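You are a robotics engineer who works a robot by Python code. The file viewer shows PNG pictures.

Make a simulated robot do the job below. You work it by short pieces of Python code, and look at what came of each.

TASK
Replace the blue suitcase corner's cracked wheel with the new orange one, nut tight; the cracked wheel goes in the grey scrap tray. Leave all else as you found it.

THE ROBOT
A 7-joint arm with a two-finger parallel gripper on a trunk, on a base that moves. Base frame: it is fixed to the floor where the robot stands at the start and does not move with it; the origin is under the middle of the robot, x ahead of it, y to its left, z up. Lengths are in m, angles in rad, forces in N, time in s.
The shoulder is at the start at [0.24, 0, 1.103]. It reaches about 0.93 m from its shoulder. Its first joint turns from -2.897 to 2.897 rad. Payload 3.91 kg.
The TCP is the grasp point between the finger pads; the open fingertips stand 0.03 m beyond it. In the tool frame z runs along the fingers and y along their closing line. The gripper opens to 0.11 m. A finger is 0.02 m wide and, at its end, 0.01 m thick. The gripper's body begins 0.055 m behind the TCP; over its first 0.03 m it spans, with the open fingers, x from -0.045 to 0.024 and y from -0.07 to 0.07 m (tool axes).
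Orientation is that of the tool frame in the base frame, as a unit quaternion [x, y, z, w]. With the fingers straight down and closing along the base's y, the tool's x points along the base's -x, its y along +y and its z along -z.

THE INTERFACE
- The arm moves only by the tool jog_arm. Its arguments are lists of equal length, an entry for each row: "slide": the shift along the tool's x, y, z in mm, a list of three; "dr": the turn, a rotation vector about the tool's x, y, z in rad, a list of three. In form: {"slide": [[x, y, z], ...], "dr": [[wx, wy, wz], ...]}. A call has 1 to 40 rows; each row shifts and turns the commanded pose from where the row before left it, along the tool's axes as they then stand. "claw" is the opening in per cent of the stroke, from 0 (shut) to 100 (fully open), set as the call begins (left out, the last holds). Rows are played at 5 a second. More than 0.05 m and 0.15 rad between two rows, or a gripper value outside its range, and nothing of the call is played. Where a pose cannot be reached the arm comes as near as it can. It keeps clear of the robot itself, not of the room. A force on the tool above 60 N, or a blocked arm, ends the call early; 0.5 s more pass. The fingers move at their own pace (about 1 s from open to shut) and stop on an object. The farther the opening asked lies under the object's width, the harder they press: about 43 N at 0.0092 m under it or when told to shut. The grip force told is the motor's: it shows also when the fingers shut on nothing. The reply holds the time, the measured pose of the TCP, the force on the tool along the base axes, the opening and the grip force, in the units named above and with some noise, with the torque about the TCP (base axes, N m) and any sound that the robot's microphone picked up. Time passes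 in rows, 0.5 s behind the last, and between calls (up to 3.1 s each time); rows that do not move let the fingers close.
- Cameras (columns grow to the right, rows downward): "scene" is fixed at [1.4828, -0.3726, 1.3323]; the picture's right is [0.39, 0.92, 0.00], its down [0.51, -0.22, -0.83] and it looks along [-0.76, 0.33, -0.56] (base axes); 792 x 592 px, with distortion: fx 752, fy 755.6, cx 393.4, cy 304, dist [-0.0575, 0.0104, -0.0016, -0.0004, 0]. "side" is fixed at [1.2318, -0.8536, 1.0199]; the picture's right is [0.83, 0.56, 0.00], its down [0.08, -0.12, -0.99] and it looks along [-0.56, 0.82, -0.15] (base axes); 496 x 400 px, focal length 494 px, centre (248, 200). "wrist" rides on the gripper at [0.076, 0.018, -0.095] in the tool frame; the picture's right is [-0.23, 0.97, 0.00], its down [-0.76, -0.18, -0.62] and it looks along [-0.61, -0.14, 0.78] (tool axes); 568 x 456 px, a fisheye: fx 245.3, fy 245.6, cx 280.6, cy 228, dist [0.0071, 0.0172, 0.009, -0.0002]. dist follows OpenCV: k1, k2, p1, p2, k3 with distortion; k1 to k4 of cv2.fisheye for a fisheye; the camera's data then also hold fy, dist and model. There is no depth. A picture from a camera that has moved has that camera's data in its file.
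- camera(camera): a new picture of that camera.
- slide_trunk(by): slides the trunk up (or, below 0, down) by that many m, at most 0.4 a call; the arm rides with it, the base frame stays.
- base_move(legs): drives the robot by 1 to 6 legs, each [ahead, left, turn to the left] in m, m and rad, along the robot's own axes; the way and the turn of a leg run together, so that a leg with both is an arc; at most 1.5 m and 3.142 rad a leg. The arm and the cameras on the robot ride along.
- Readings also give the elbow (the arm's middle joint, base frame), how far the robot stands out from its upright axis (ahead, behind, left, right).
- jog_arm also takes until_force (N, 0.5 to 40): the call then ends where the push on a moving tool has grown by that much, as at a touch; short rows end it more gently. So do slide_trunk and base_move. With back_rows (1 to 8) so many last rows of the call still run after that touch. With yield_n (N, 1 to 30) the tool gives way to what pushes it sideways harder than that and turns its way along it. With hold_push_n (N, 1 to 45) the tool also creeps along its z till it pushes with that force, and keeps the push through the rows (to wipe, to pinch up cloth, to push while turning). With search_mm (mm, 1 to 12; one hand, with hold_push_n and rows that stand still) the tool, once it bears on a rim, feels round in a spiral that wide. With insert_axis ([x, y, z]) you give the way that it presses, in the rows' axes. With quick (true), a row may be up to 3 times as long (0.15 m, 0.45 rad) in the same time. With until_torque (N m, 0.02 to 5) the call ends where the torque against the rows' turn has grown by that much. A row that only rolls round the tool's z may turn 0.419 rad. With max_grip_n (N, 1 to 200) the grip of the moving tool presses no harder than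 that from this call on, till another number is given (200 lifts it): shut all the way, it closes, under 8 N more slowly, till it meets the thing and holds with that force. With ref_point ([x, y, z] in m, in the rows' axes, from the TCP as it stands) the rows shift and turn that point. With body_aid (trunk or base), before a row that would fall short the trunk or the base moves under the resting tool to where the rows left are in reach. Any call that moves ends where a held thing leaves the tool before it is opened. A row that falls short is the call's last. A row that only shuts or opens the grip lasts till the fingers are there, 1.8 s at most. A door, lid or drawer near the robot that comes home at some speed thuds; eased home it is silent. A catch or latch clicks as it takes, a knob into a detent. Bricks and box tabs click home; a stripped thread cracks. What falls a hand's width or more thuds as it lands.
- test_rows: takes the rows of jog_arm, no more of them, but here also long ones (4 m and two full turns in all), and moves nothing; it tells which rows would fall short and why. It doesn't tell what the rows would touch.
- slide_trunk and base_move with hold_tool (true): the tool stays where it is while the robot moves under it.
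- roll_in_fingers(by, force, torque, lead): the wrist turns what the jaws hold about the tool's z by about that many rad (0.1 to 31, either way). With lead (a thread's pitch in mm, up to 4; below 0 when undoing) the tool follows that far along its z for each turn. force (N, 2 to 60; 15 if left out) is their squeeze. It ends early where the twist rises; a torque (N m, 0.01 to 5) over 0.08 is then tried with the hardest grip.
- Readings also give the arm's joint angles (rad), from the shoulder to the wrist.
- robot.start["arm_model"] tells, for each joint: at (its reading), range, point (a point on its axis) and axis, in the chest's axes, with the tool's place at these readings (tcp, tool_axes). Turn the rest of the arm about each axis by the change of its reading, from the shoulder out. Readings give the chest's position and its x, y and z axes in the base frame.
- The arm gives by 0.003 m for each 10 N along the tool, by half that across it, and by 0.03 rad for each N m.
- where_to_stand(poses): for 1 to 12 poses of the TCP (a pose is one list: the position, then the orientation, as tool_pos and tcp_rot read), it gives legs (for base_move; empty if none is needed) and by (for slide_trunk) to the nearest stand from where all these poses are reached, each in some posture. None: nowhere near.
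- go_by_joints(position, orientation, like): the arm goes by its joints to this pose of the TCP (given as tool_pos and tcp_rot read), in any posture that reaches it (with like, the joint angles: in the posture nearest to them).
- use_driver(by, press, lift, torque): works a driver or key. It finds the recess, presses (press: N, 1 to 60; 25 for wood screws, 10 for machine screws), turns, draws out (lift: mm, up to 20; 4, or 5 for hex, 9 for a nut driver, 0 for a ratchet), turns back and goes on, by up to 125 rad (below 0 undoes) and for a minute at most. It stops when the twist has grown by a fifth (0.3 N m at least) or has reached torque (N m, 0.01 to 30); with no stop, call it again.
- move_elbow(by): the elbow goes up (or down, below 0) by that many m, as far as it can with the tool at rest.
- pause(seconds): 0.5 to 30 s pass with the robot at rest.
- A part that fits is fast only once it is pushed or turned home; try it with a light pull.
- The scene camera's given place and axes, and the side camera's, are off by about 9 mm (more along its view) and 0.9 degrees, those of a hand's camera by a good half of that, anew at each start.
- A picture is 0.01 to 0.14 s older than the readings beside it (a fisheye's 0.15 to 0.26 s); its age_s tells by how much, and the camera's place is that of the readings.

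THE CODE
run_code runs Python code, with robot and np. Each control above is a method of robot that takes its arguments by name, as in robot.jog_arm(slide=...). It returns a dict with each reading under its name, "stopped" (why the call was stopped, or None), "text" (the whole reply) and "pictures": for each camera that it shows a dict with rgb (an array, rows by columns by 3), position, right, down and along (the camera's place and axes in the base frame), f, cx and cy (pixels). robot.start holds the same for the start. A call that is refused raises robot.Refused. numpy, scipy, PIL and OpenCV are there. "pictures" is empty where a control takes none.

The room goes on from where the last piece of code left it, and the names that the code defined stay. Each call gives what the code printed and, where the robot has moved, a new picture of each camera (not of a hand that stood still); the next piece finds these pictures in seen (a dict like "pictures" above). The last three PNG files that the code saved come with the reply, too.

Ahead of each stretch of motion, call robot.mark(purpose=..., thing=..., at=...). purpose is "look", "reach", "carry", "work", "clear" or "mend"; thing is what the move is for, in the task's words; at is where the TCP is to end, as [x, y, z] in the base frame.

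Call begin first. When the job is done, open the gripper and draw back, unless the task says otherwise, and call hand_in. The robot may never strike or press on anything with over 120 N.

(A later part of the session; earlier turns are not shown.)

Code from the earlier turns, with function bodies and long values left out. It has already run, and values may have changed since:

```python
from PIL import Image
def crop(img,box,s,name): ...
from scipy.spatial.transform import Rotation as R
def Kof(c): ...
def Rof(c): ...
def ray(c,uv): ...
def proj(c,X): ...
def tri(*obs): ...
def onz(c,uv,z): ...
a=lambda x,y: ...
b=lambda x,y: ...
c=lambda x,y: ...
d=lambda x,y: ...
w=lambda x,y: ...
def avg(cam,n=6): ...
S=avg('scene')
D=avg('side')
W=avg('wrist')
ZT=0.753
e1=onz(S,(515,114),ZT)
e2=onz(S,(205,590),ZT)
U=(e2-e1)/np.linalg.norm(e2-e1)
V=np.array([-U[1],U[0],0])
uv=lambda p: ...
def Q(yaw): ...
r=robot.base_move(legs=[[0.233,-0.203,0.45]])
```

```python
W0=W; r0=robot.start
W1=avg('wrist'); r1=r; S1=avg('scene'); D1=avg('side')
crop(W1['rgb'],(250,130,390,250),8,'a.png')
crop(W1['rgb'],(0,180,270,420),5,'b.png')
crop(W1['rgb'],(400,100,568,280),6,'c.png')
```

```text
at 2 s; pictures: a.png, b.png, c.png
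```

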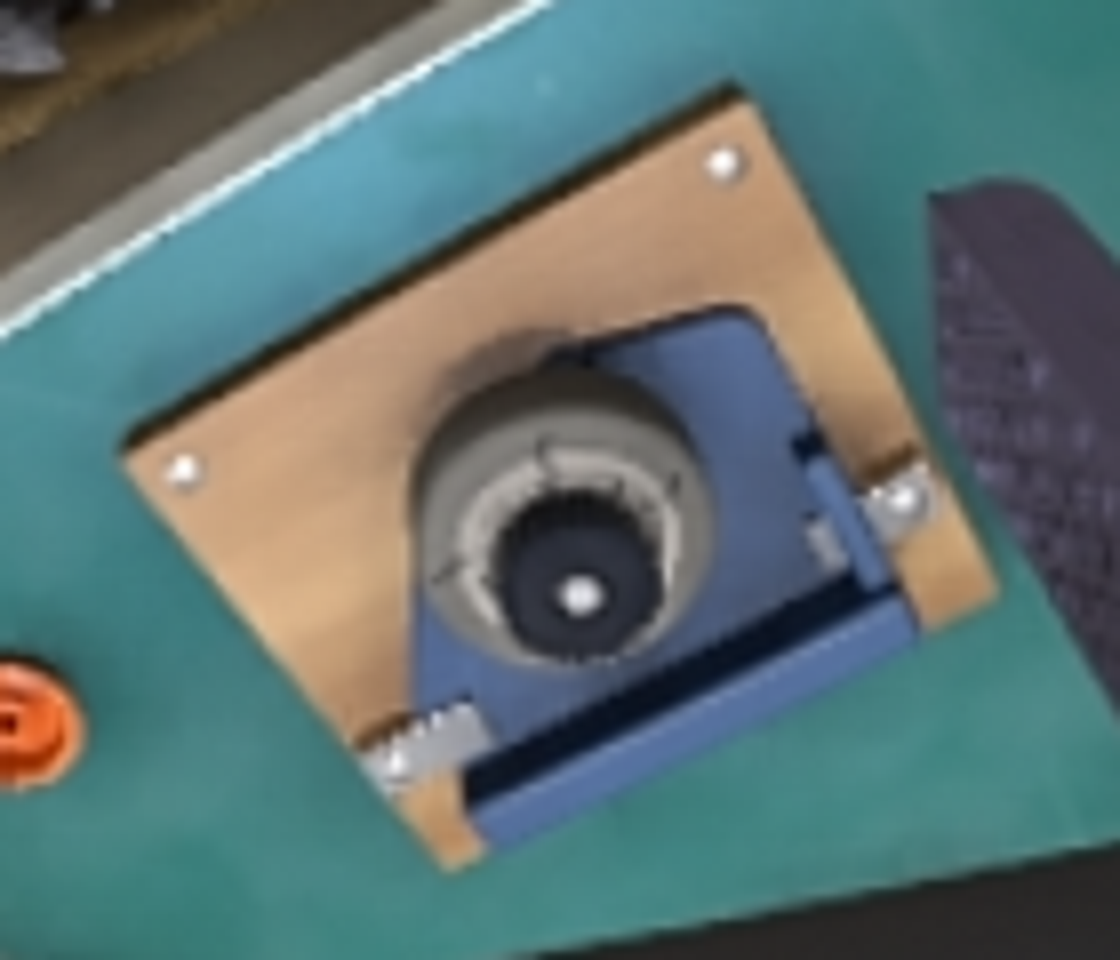

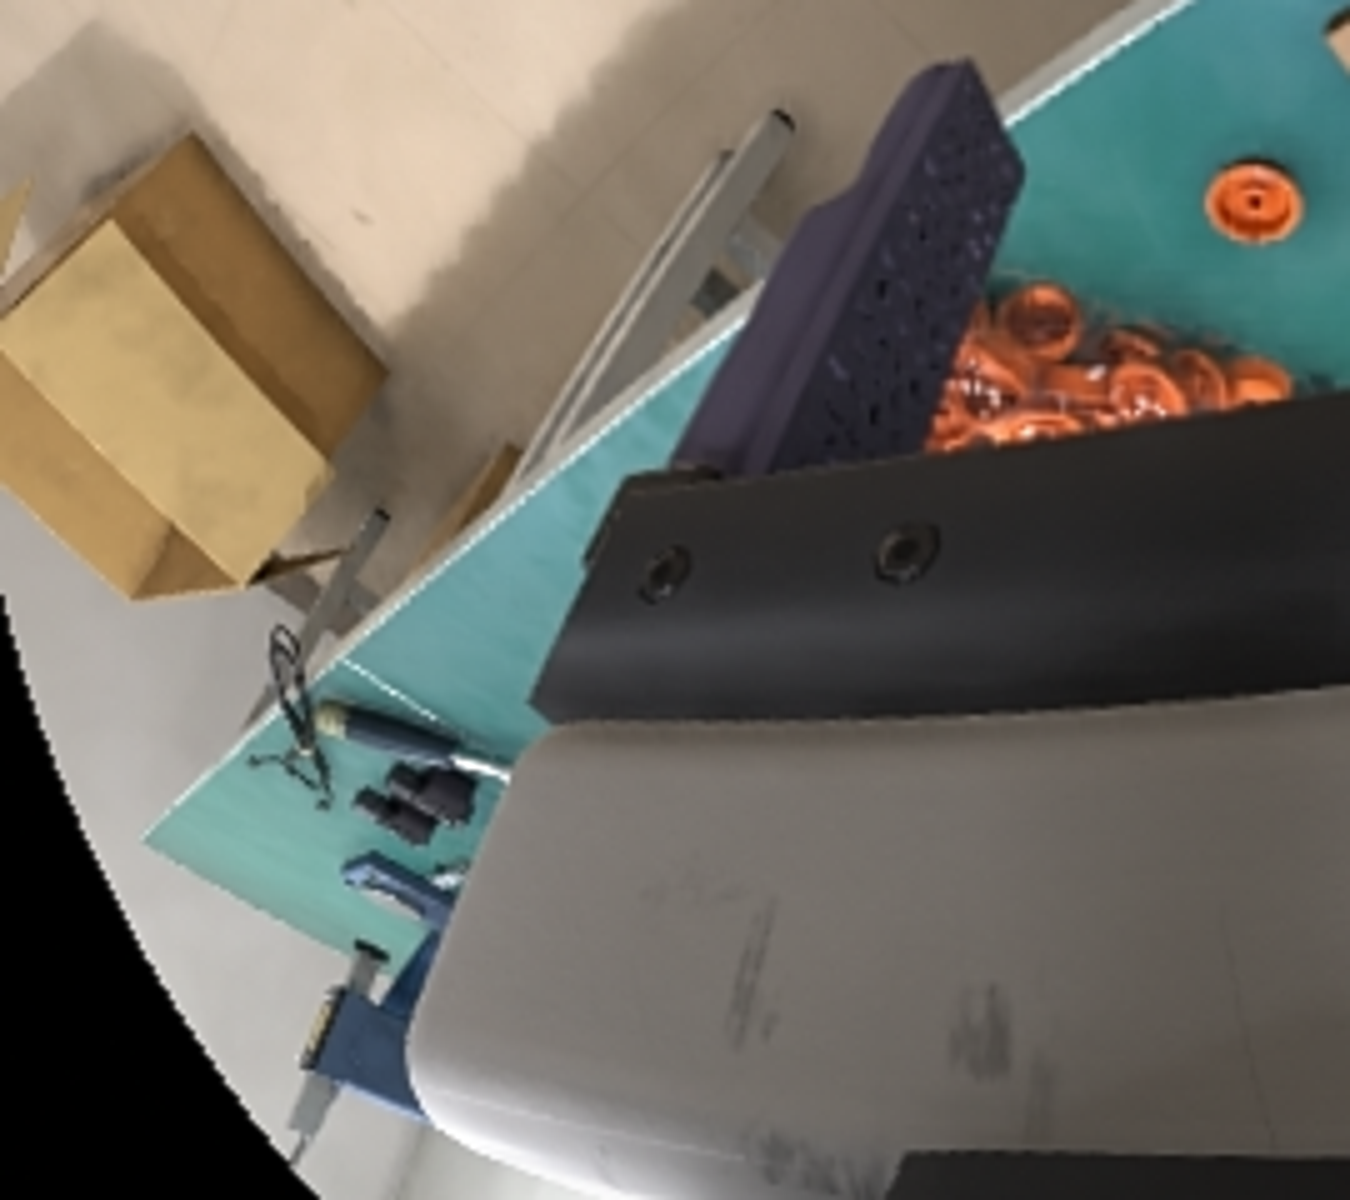

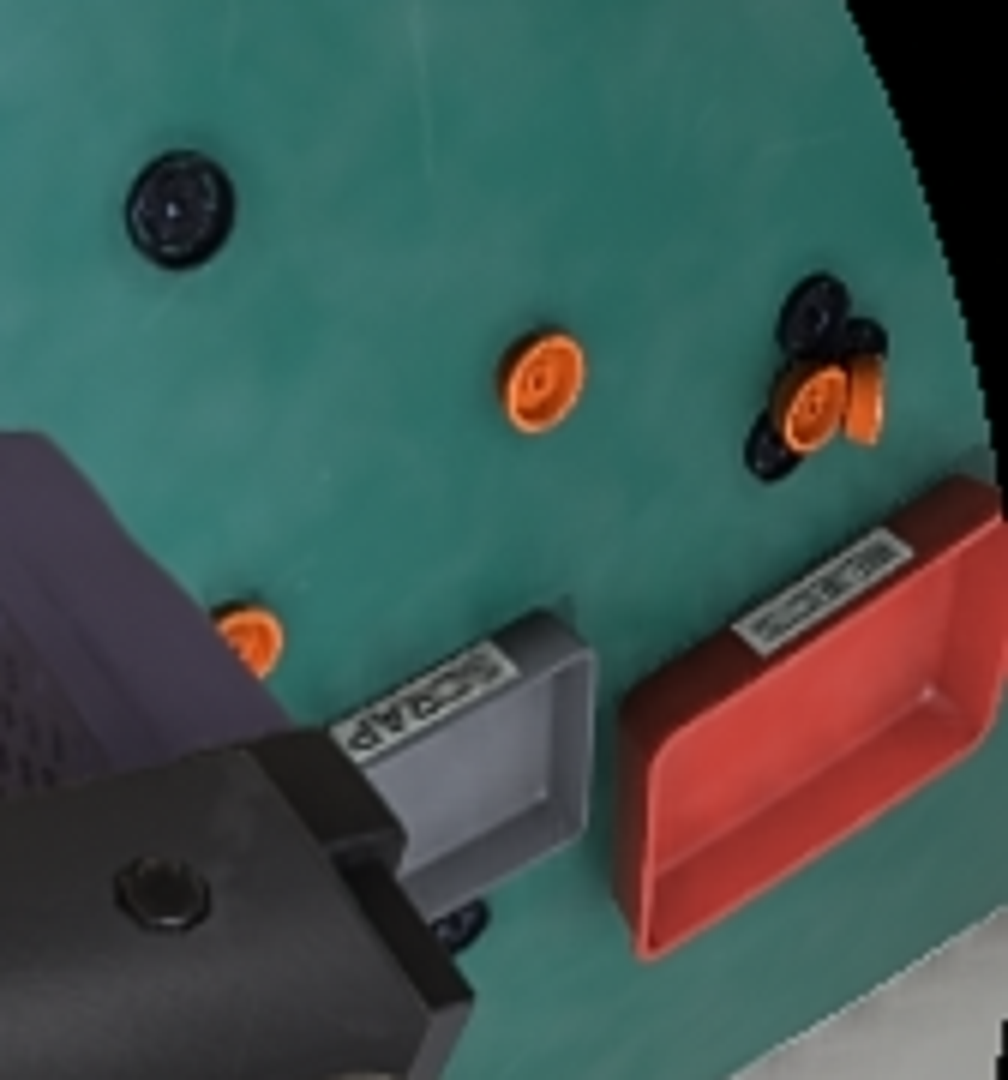

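```python
from scipy.spatial.transform import Slerp
last=r
def pose(r=None):
    r=r or last; return np.array(r['tool_pos'],float),R.from_quat(r['tcp_rot'])
def Rd(yaw,pitch=0): return R.from_euler('z',yaw)*R.from_euler('y',-pitch)*R.from_quat([0,1,0,0])
def rows_from(ps,Rs,p0,R0):
    sl=[];dr=[]
    for p,Rr in zip(ps,Rs):
        sl.append((R0.inv().apply(p-p0)*1000).tolist()); dr.append((R0.inv()*Rr).as_rotvec().tolist()); p0,R0=p,Rr
    return sl,dr
def plan(way,R1=None,step=0.035,astep=0.12,start=None,rnd=0.03,rot_span=(0,1),nmin=2):
    p0,R0=start or pose(); R1=R0 if R1 is None else R1
    pts=[p0]+[np.array(w,float) for w in way]
    path=[pts[0]]
    for i in range(1,len(pts)-1):
        a_,b_,c_=pts[i-1],pts[i],pts[i+1]
        k=min(rnd,np.linalg.norm(b_-a_)/2,np.linalg.norm(c_-b_)/2)
        A=b_+(a_-b_)/np.linalg.norm(a_-b_)*k;C=b_+(c_-b_)/np.linalg.norm(c_-b_)*k
        for t in np.linspace(0,1,12): path.append((1-t)**2*A+2*t*(1-t)*b_+t*t*C)
    path.append(pts[-1]);path=np.array(path)
    s=np.r_[0,np.cumsum(np.linalg.norm(np.diff(path,axis=0),axis=1))];L=s[-1]
    ang=(R0.inv()*R1).magnitude()/(rot_span[1]-rot_span[0])
    n=max(nmin,int(np.ceil(1.35*max(L/step,ang/astep))))
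    t=np.arange(1,n+1)/n; f=0.4*t+0.6*(1-np.cos(np.pi*t))/2
    ps=np.stack([np.interp(f*L,s,path[:,k]) for k in range(3)],1)
    g=np.clip((f-rot_span[0])/(rot_span[1]-rot_span[0]),0,1)
    Rs=Slerp([0,1],R.concatenate([R0,R1]))(g)
    return rows_from(ps,Rs,p0,R0)
def show(r):
    print(r['text'].split('elbow')[0] if not r['stopped'] else r['text'],'| stopped:',r['stopped'])
def go(way,R1=None,step=0.035,astep=0.12,rnd=0.03,rot_span=(0,1),start=None,nmin=2,**kw):
    global last
    sl,dr=plan(way,R1,step,astep,start,rnd,rot_span,nmin)
    last=robot.jog_arm(slide=sl,dr=dr,**kw);print(last['text']);return last
print(r['tool_pos'],r['tcp_rot'])
tgt=[0.925,-0.18,1.01]
sl,dr=plan([tgt],Rd(0.62,0.6));t=robot.test_rows(slide=sl,dr=dr);print(len(sl),t['text'])
```

```text
[0.8459, -0.2489, 0.9674] [-0.224, 0.975, 0.0, -0.001]
8 every row is in reach
at 2 s; pictures: scene, wrist, side
```

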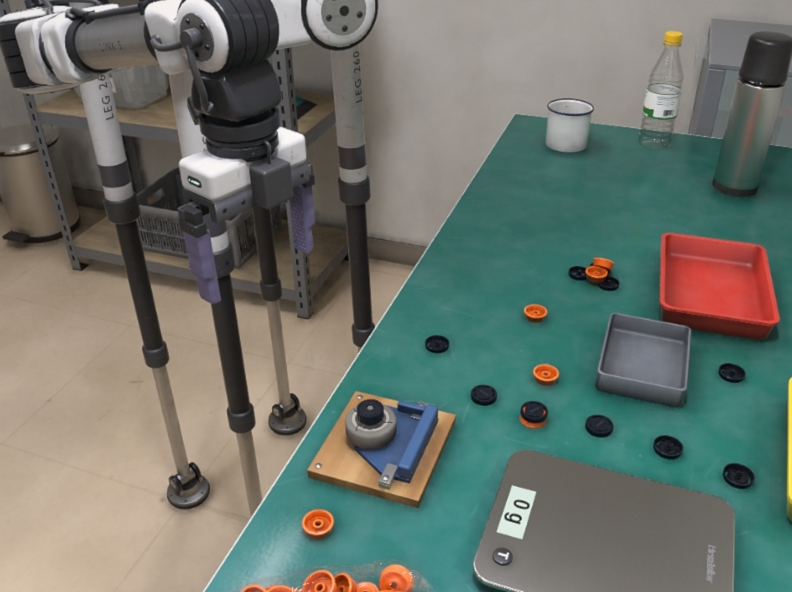

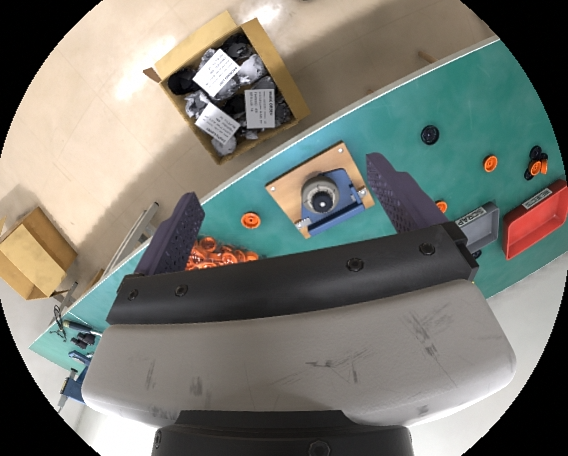

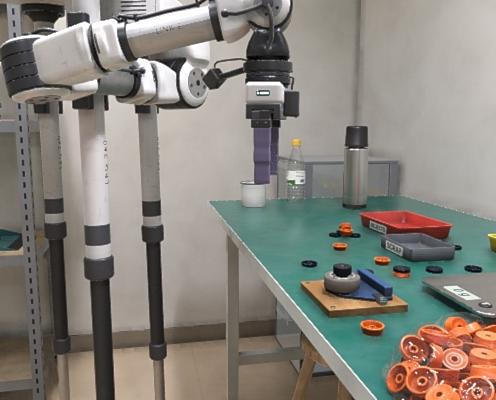

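```python
p1,R1_=pose(r1)
camT=R1_.inv().apply(W1['position']-p1); camR=R1_.inv().as_matrix()@Rof(W1); print(camT,camR)
def wcam(p,Rr):
    c={k:v for k,v in W1.items() if k!='rgb'};M=Rr.as_matrix()@camR
    c.update(position=np.array(p)+Rr.apply(camT),right=M[:,0],down=M[:,1],along=M[:,2]);return c
T=lambda u,v,z=ZT:u*U+v*V+np.array([0,0,z])
for yaw,pit in [(0.62,0.6),(0.82,0.5),(1.0,0.5)]:
    c=wcam(tgt,Rd(yaw,pit));print(yaw,pit,c['position'])
    for q in [(0.57,0.95),(0.57,1.1),(0.75,0.95),(0.75,1.1),(1.0,1.1),(1.3,1.1),(1.6,1.1),(1.3,.7),(1.6,.6)]: print(q,proj(c,T(*q)).round())
```

```text
[ 0.0749  0.0187 -0.0959] [[-0.226  -0.7603 -0.609 ]
 [ 0.9741 -0.177  -0.1407]
 [-0.0008 -0.625   0.7807]]
0.62 0.6 [ 0.8197 -0.2322  1.0469]
(0.57, 0.95) [419. 152.]
(0.57, 1.1) [413. 177.]
(0.75, 0.95) [352. 169.]
(0.75, 1.1) [358. 191.]
(1.0, 1.1) [283. 211.]
(1.3, 1.1) [210. 231.]
(1.6, 1.1) [158. 246.]
(1.3, 0.7) [119. 197.]
(1.6, 0.6) [ 48. 216.]
0.82 0.5 [ 0.8351 -0.2489  1.0583]
(0.57, 0.95) [388. 187.]
(0.57, 1.1) [379. 211.]
(0.75, 0.95) [322. 198.]
(0.75, 1.1) [324. 221.]
(1.0, 1.1) [248. 235.]
(1.3, 1.1) [172. 249.]
(1.6, 1.1) [117. 258.]
(1.3, 0.7) [ 86. 199.]
(1.6, 0.6) [  6. 209.]
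1.0 0.5 [ 0.8489 -0.2639  1.0583]
(0.57, 0.95) [357. 198.]
(0.57, 1.1) [345. 221.]
(0.75, 0.95) [292. 204.]
(0.75, 1.1) [291. 227.]
(1.0, 1.1) [214. 235.]
(1.3, 1.1) [135. 244.]
(1.6, 1.1) [ 77. 250.]
(1.3, 0.7) [ 51. 184.]
(1.6, 0.6) [-41. 186.]
at 2 s; pictures: none, as the robot has not moved
```

```python
robot.mark(purpose="look",thing="new orange wheel",at=tgt)
r=go([tgt],Rd(0.97,0.5))
W2=avg('wrist'); r2=r; S2=avg('scene',3); D2=avg('side',3)
crop(W2['rgb'],(0,40,568,330),2.6,'a.png')
```

```text
clock: 4.7
tool_pos: [0.9248, -0.1797, 1.0119]
tcp_rot: [-0.452, 0.857, 0.116, 0.218]
ft_force: [0.0, 0.0, 0.4]
wrist_torque: [-0.03, 0.01, -0.02]
finger_gap: 0.1101
finger_force: 0.1
joint angles: [1.894, 1.367, -1.192, 1.986, 1.751, -1.546, -0.429]
elbow: [0.5671, -0.3847, 1.0439]
joints allow a turn about the tool's z of: [3.491, -2.443]
trunk travel left (down, up): [-0.618, 0.065]
robot x, y, heading: [0.2711, -0.1435, 0.454]
stands out: [0.625, 0.34, 0.34, 0.428]
chest position: [0.3969, -0.0827, 1.104]
chest axes: [[0.8992, 0.4376, 0.0], [-0.4376, 0.8992, 0.0], [0.0, 0.0, 1.0]]
at 5 s; pictures: scene, wrist, side, a.png
```

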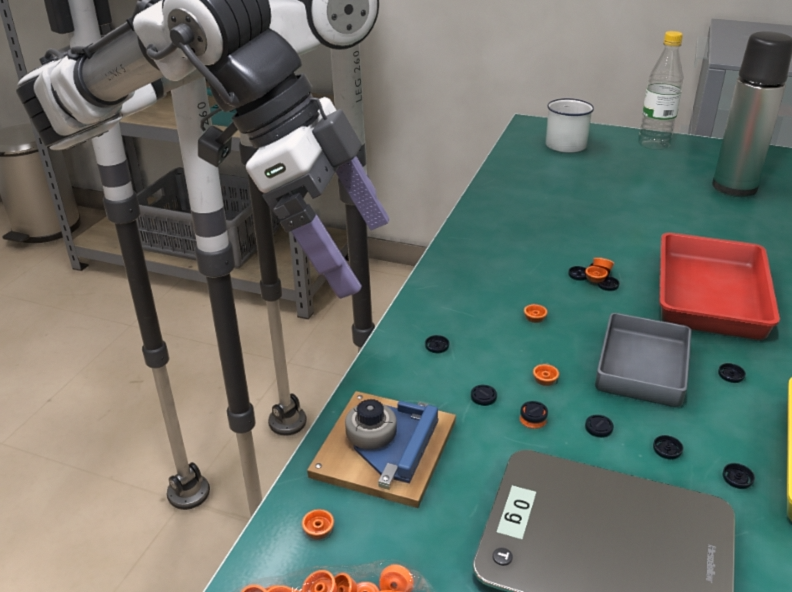

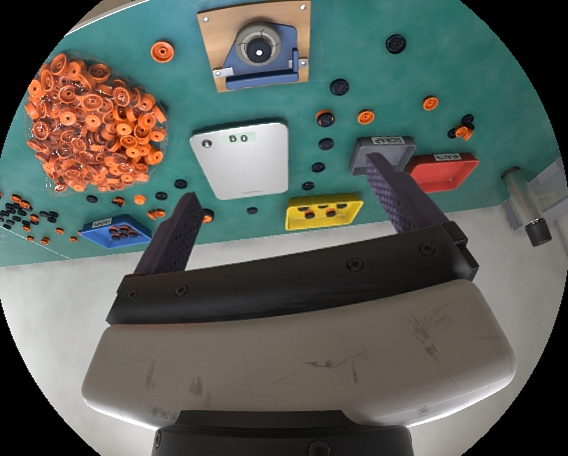

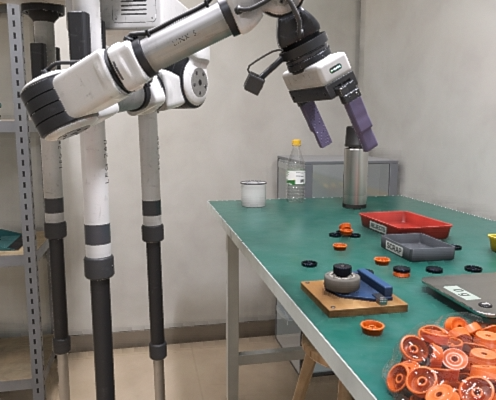

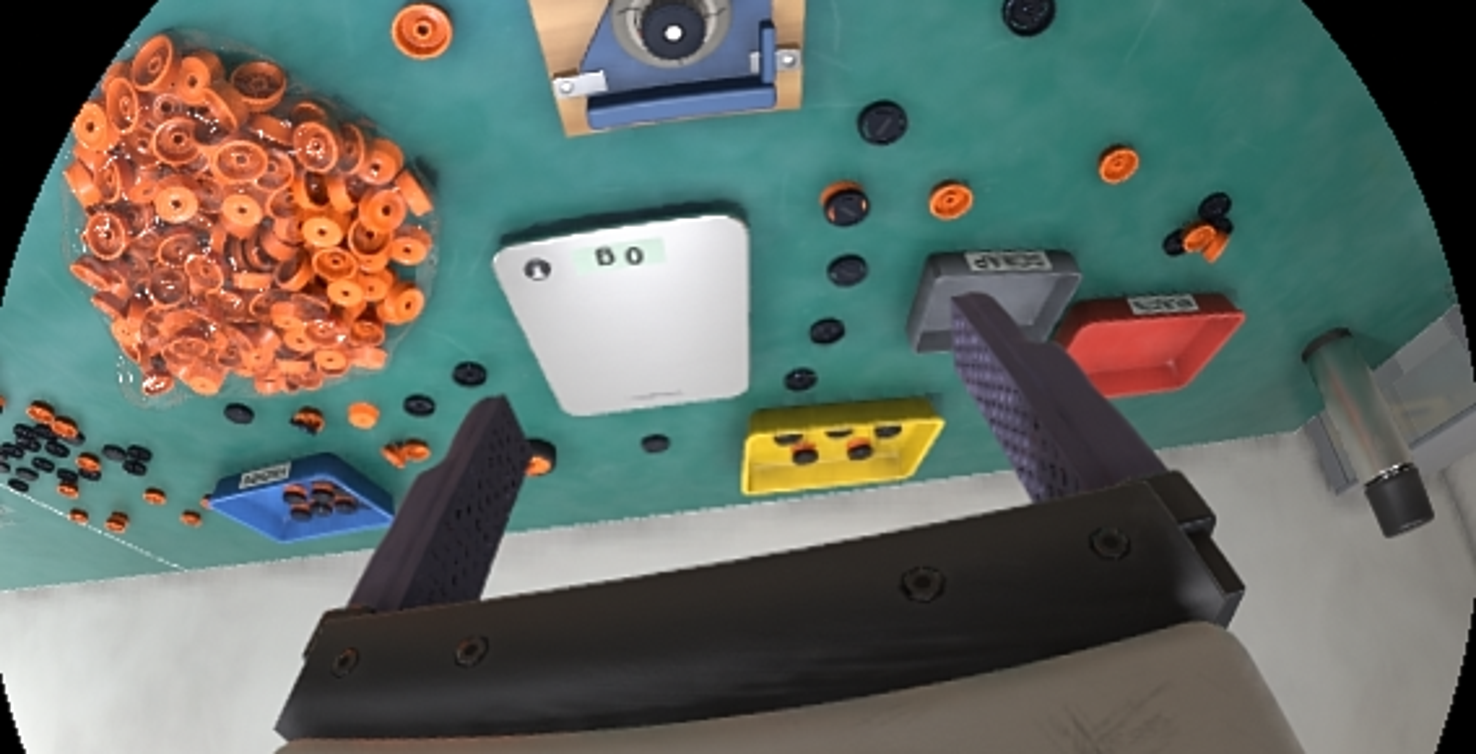

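```python
crop(W2['rgb'],(170,190,240,240),16,'a.png')
crop(W2['rgb'],(0,160,200,280),7,'b.png')
for p in [(205,216),(213.5,215),(205,208.5),(205,223)]:
    X=onz(W2,p,0.77);print(p,X,uv(X))
```

```text
(205, 216) [ 1.35   -0.0012  0.77  ] [0.9882 0.9197]
(213.5, 215) [1.3342 0.0149 0.77  ] [0.9657 0.9207]
(205, 208.5) [ 1.3151 -0.02    0.77  ] [0.9755 0.8822]
(205, 223) [1.3865 0.0183 0.77  ] [1.0016 0.9589]
at 5 s; pictures: a.png, b.png
```

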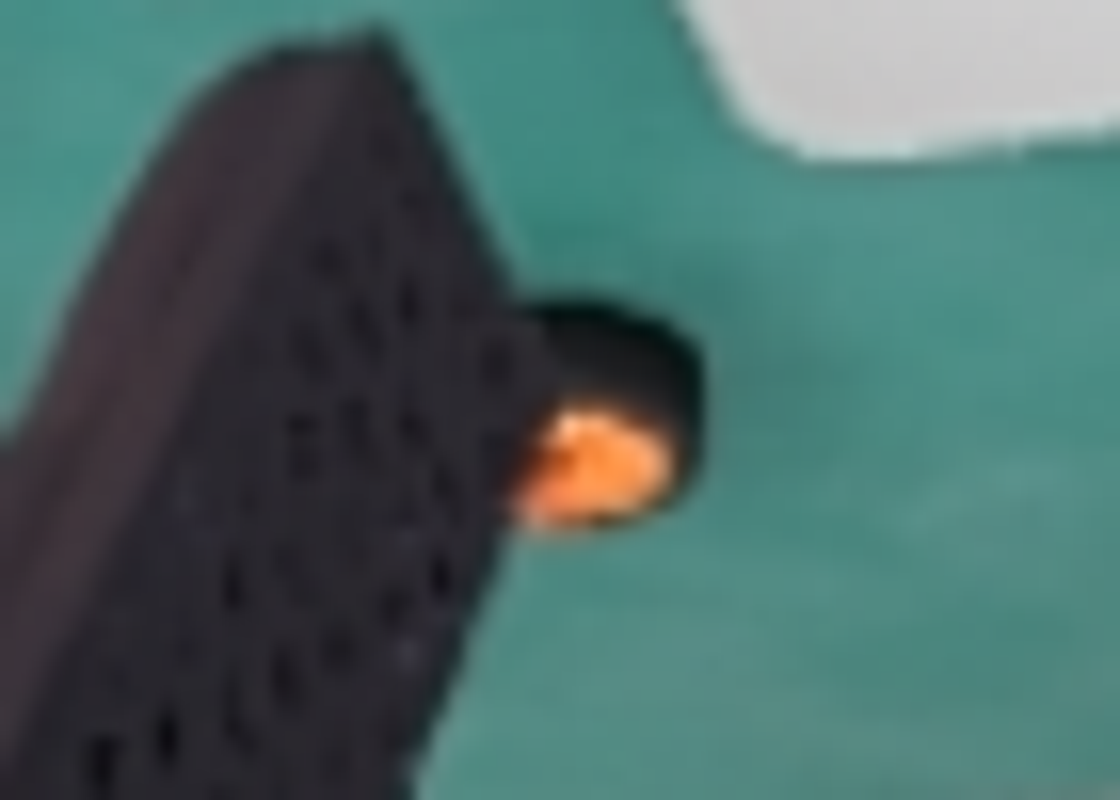

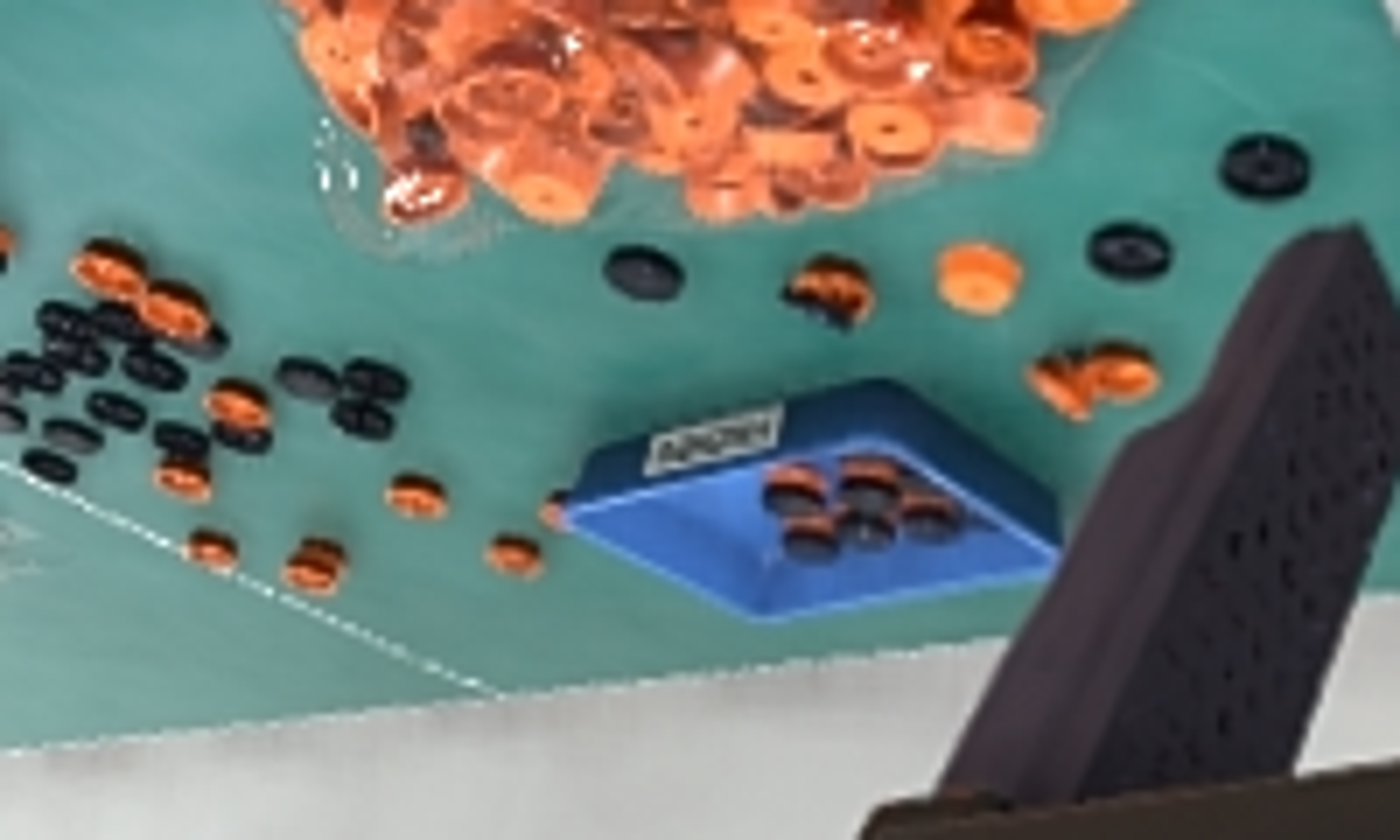

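```python
crop(W0['rgb'],(195,110,365,250),7,'a.png')
crop(W1['rgb'],(135,0,325,170),6,'b.png')
crop(D1['rgb'],(0,0,320,400),3,'c.png')
NW=np.array([1.355,0.003,0.765])
for pit in (0,0.3,0.45,0.6,0.75):
    Rr=Rd(0.0,pit);p=NW-Rr.apply([0,0,0.024])
    print(pit,robot.where_to_stand(poses=[[.937,-.166,.82,*Q(.8)],[.95,.185,.79,*Q(.8)],[*p,*Rr.as_quat()],[*(p+[0,0,.08]),*Rr.as_quat()]])['text'])
```

```text
0 legs: None
by: None
0.3 legs: [[0.15, 0.0, 0.0]]
by: -0.1
0.45 legs: [[0.15, 0.0, 0.0]]
by: -0.1
0.6 legs: [[0.15, 0.0, 0.0]]
by: -0.1
0.75 legs: [[0.15, 0.0, 0.0]]
by: -0.1
at 5 s; pictures: scene, wrist, side, a.png, b.png, c.png
```

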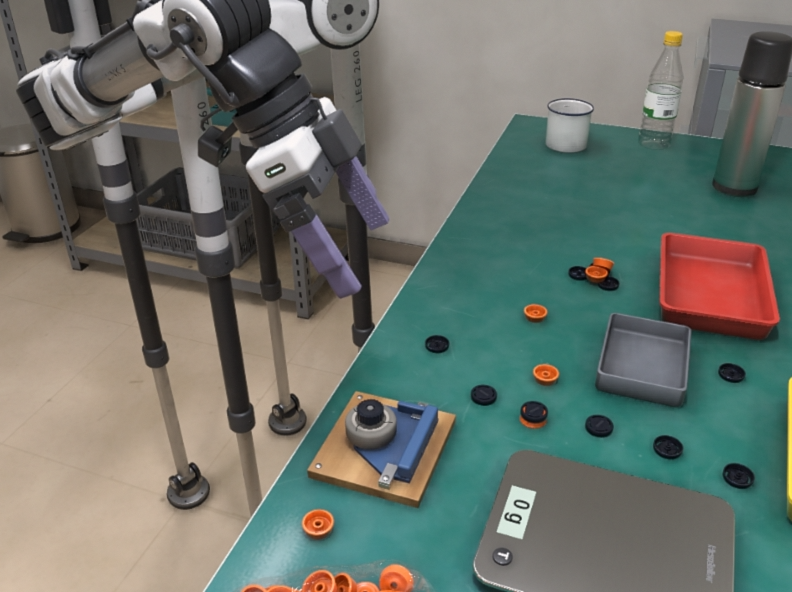

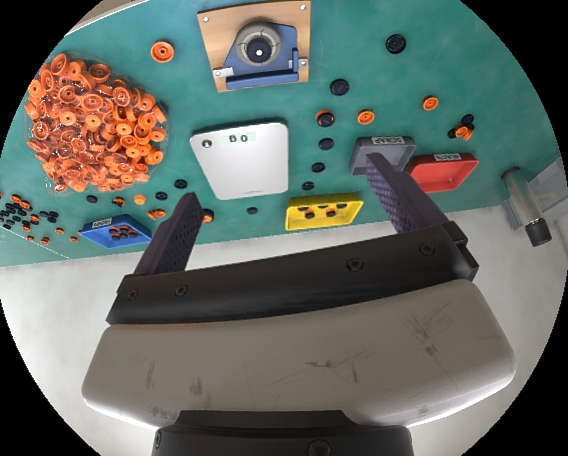

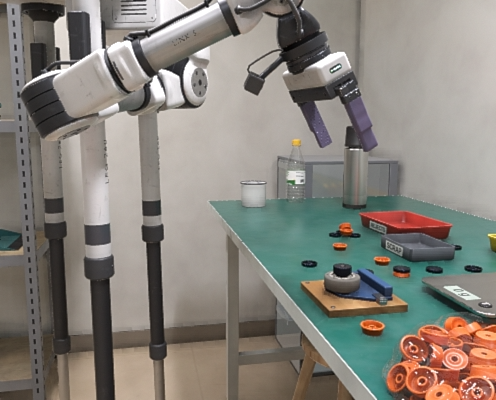

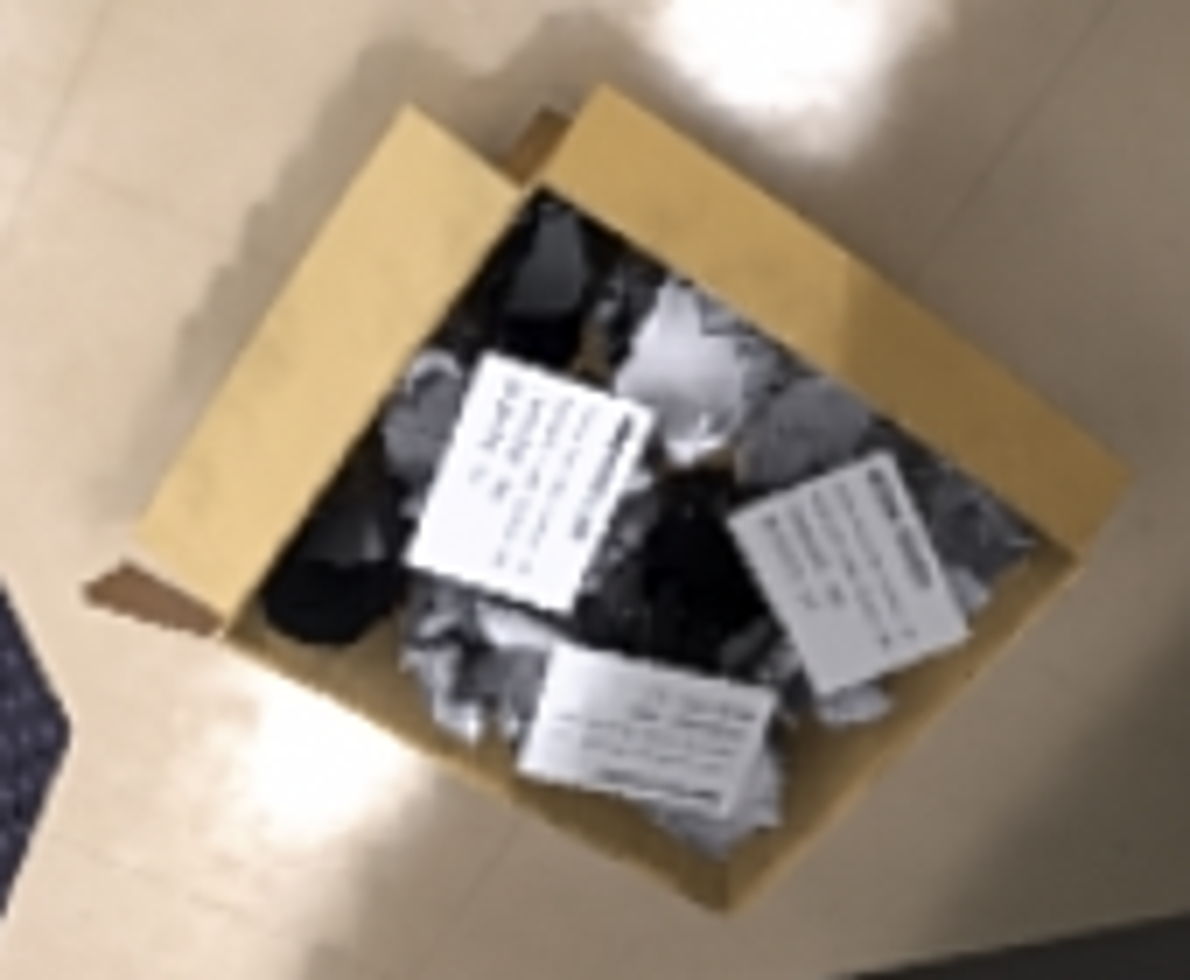

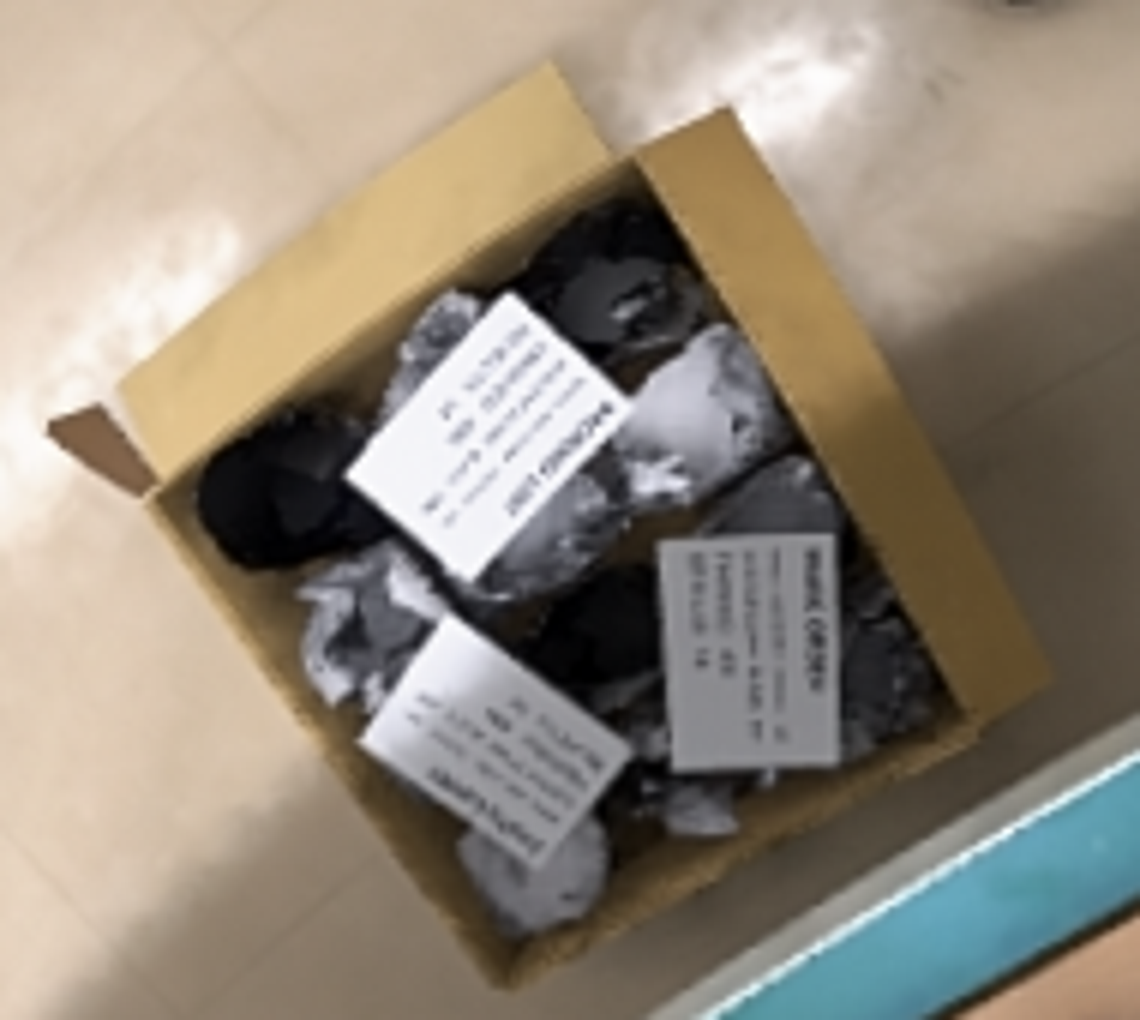

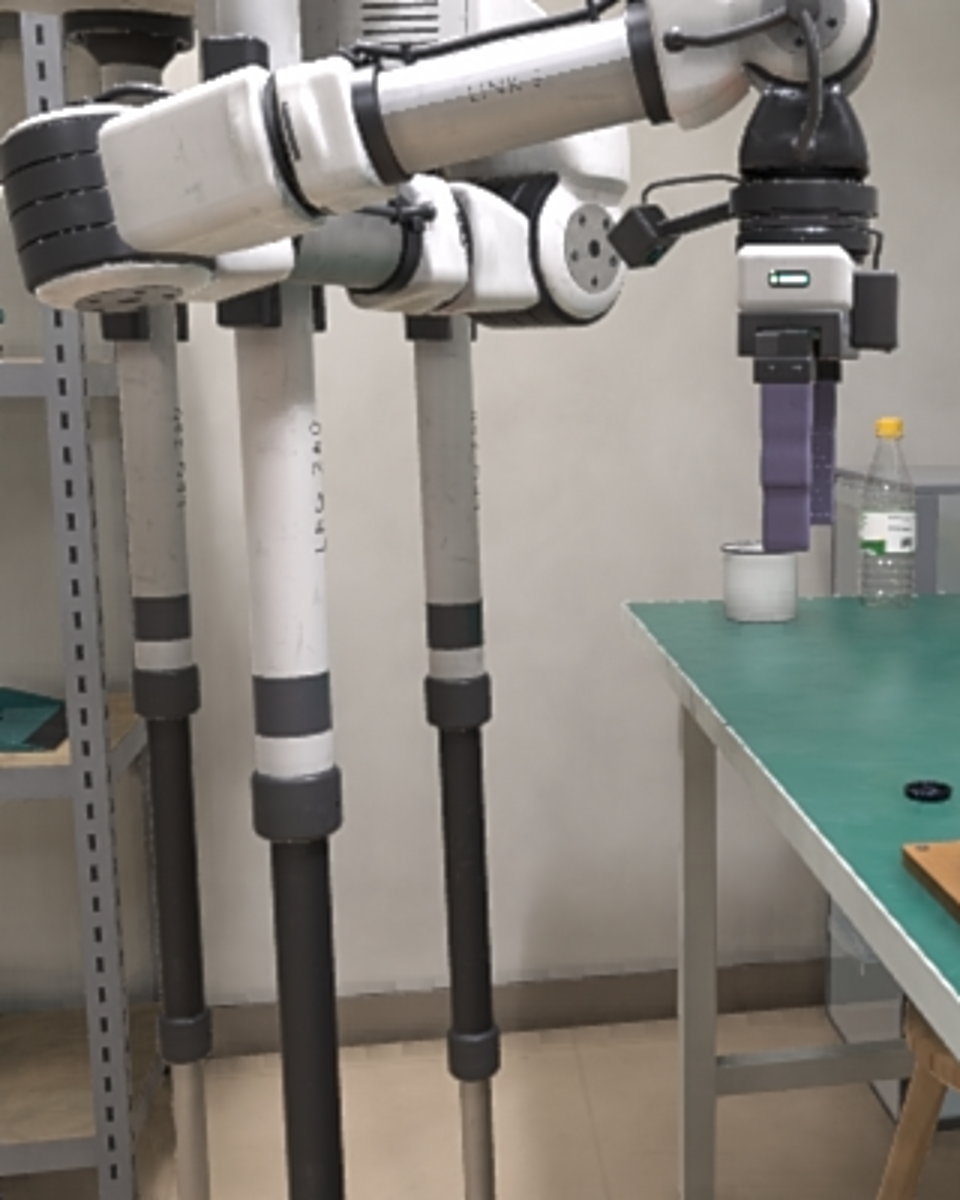

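```python
def cv(x0,y0,s): return lambda x,y:(x0+x/s-.5,y0+y/s-.5)
f0=cv(195,110,7);f1=cv(135,0,6)
for p,q in [((410,103),(550,60)),((605,84),(728,105)),((1137,475),(1055,675)),((540,185),(635,158)),((1082,560),(980,722)),((722,912),(502,990)),((222,637),(143,500)),((135,535),(118,388))]:
    X,e=tri((W0,f0(*p)),(W1,f1(*q)));print(X,uv(X),e)
g=cv(0,0,3)
for n,p,q in [('FL',(354,190),g(458,700)),('FL2',(363,334),g(473,1055)),('FR2',(241,418),None),('RL',(270,290),g(185,1037))]:
    if q: X,e=tri((S1,p),(D1,q));print(n,X,uv(X),e)
X,e=tri((S2,(215,262)),(D2,g(297,805)));print('FR',X,uv(X),e)
h=cv(250,130,8);k2=cv(0,40,2.6)
print('nut',tri((W1,h(580,595)),(W2,k2(673,33))))
print('nut',tri((W1,h(580,595)),(W2,k2(673,33)),(S,a(401,187)),(D,b(404,179))))
for p in [(300,134),(400,81),(480,47)]: print(uv(onz(W1,p,ZT)))
```

```text
[ 0.6125 -0.4925  0.1014] [0.7838 0.0575] [0.0016, 0.0016]
[ 0.6259 -0.3828  0.1098] [0.7188 0.1468] [0.0014, 0.0014]
[ 0.9325 -0.1092  0.1146] [0.7565 0.556 ] [0.0016, 0.0016]
[ 0.6694 -0.428   0.1306] [0.7815 0.1434] [0.0006, 0.0006]
[ 0.9687 -0.1536  0.1449] [0.8133 0.5483] [0.0005, 0.0005]
[ 1.2314 -0.4325  0.113 ] [1.1956 0.5234] [0.0007, 0.0007]
[ 0.9094 -0.7041  0.135 ] [1.1453 0.1051] [0.0026, 0.0026]
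[ 0.8409 -0.7478  0.0965] [1.125  0.0265] [0.0013, 0.0013]
FL [0.3181 0.0472 0.7459] [0.2005 0.2514] [0.0018, 0.0018]
FL2 [0.3082 0.061  0.4135] [0.1838 0.2548] [0.0039, 0.0039]
RL [ 0.0752 -0.0729  0.4193] [ 0.1047 -0.0021] [0.0013, 0.0013]
FR [ 0.4561 -0.2357  0.7407] [0.4943 0.1386] [0.0014, 0.0014]
nut (array([ 0.9473, -0.1603,  0.762 ]), [0.0013, 0.0013])
nut (array([ 0.9323, -0.1695,  0.8051]), [0.0103, 0.0045, 0.006, 0.0087])
[0.7753 0.4227]
[0.6255 0.4256]
[0.4887 0.431 ]
at 5 s; pictures: none, as the robot has not moved
```

```python
crop(W2['rgb'],(185,0,325,105),9,'a.png')
crop(S['rgb'],(300,380,465,515),8,'b.png')
im=Image.new('RGB',(1400,1400))
def sub(img,box,s): 
    i=Image.fromarray(np.asarray(img).astype(np.uint8)).crop(box);return i.resize((int(i.width*s),int(i.height*s)),Image.BICUBIC)
im.paste(sub(W0['rgb'],(150,180,220,250),10),(0,0));im.paste(sub(W0['rgb'],(355,140,425,210),10),(700,0))
im.paste(sub(S2['rgb'],(300,200,400,300),7),(0,700));im.paste(sub(D1['rgb'],(230,125,300,195),10),(700,700));im.save('c.png')
```

```text
at 5 s; pictures: a.png, b.png, c.png
```

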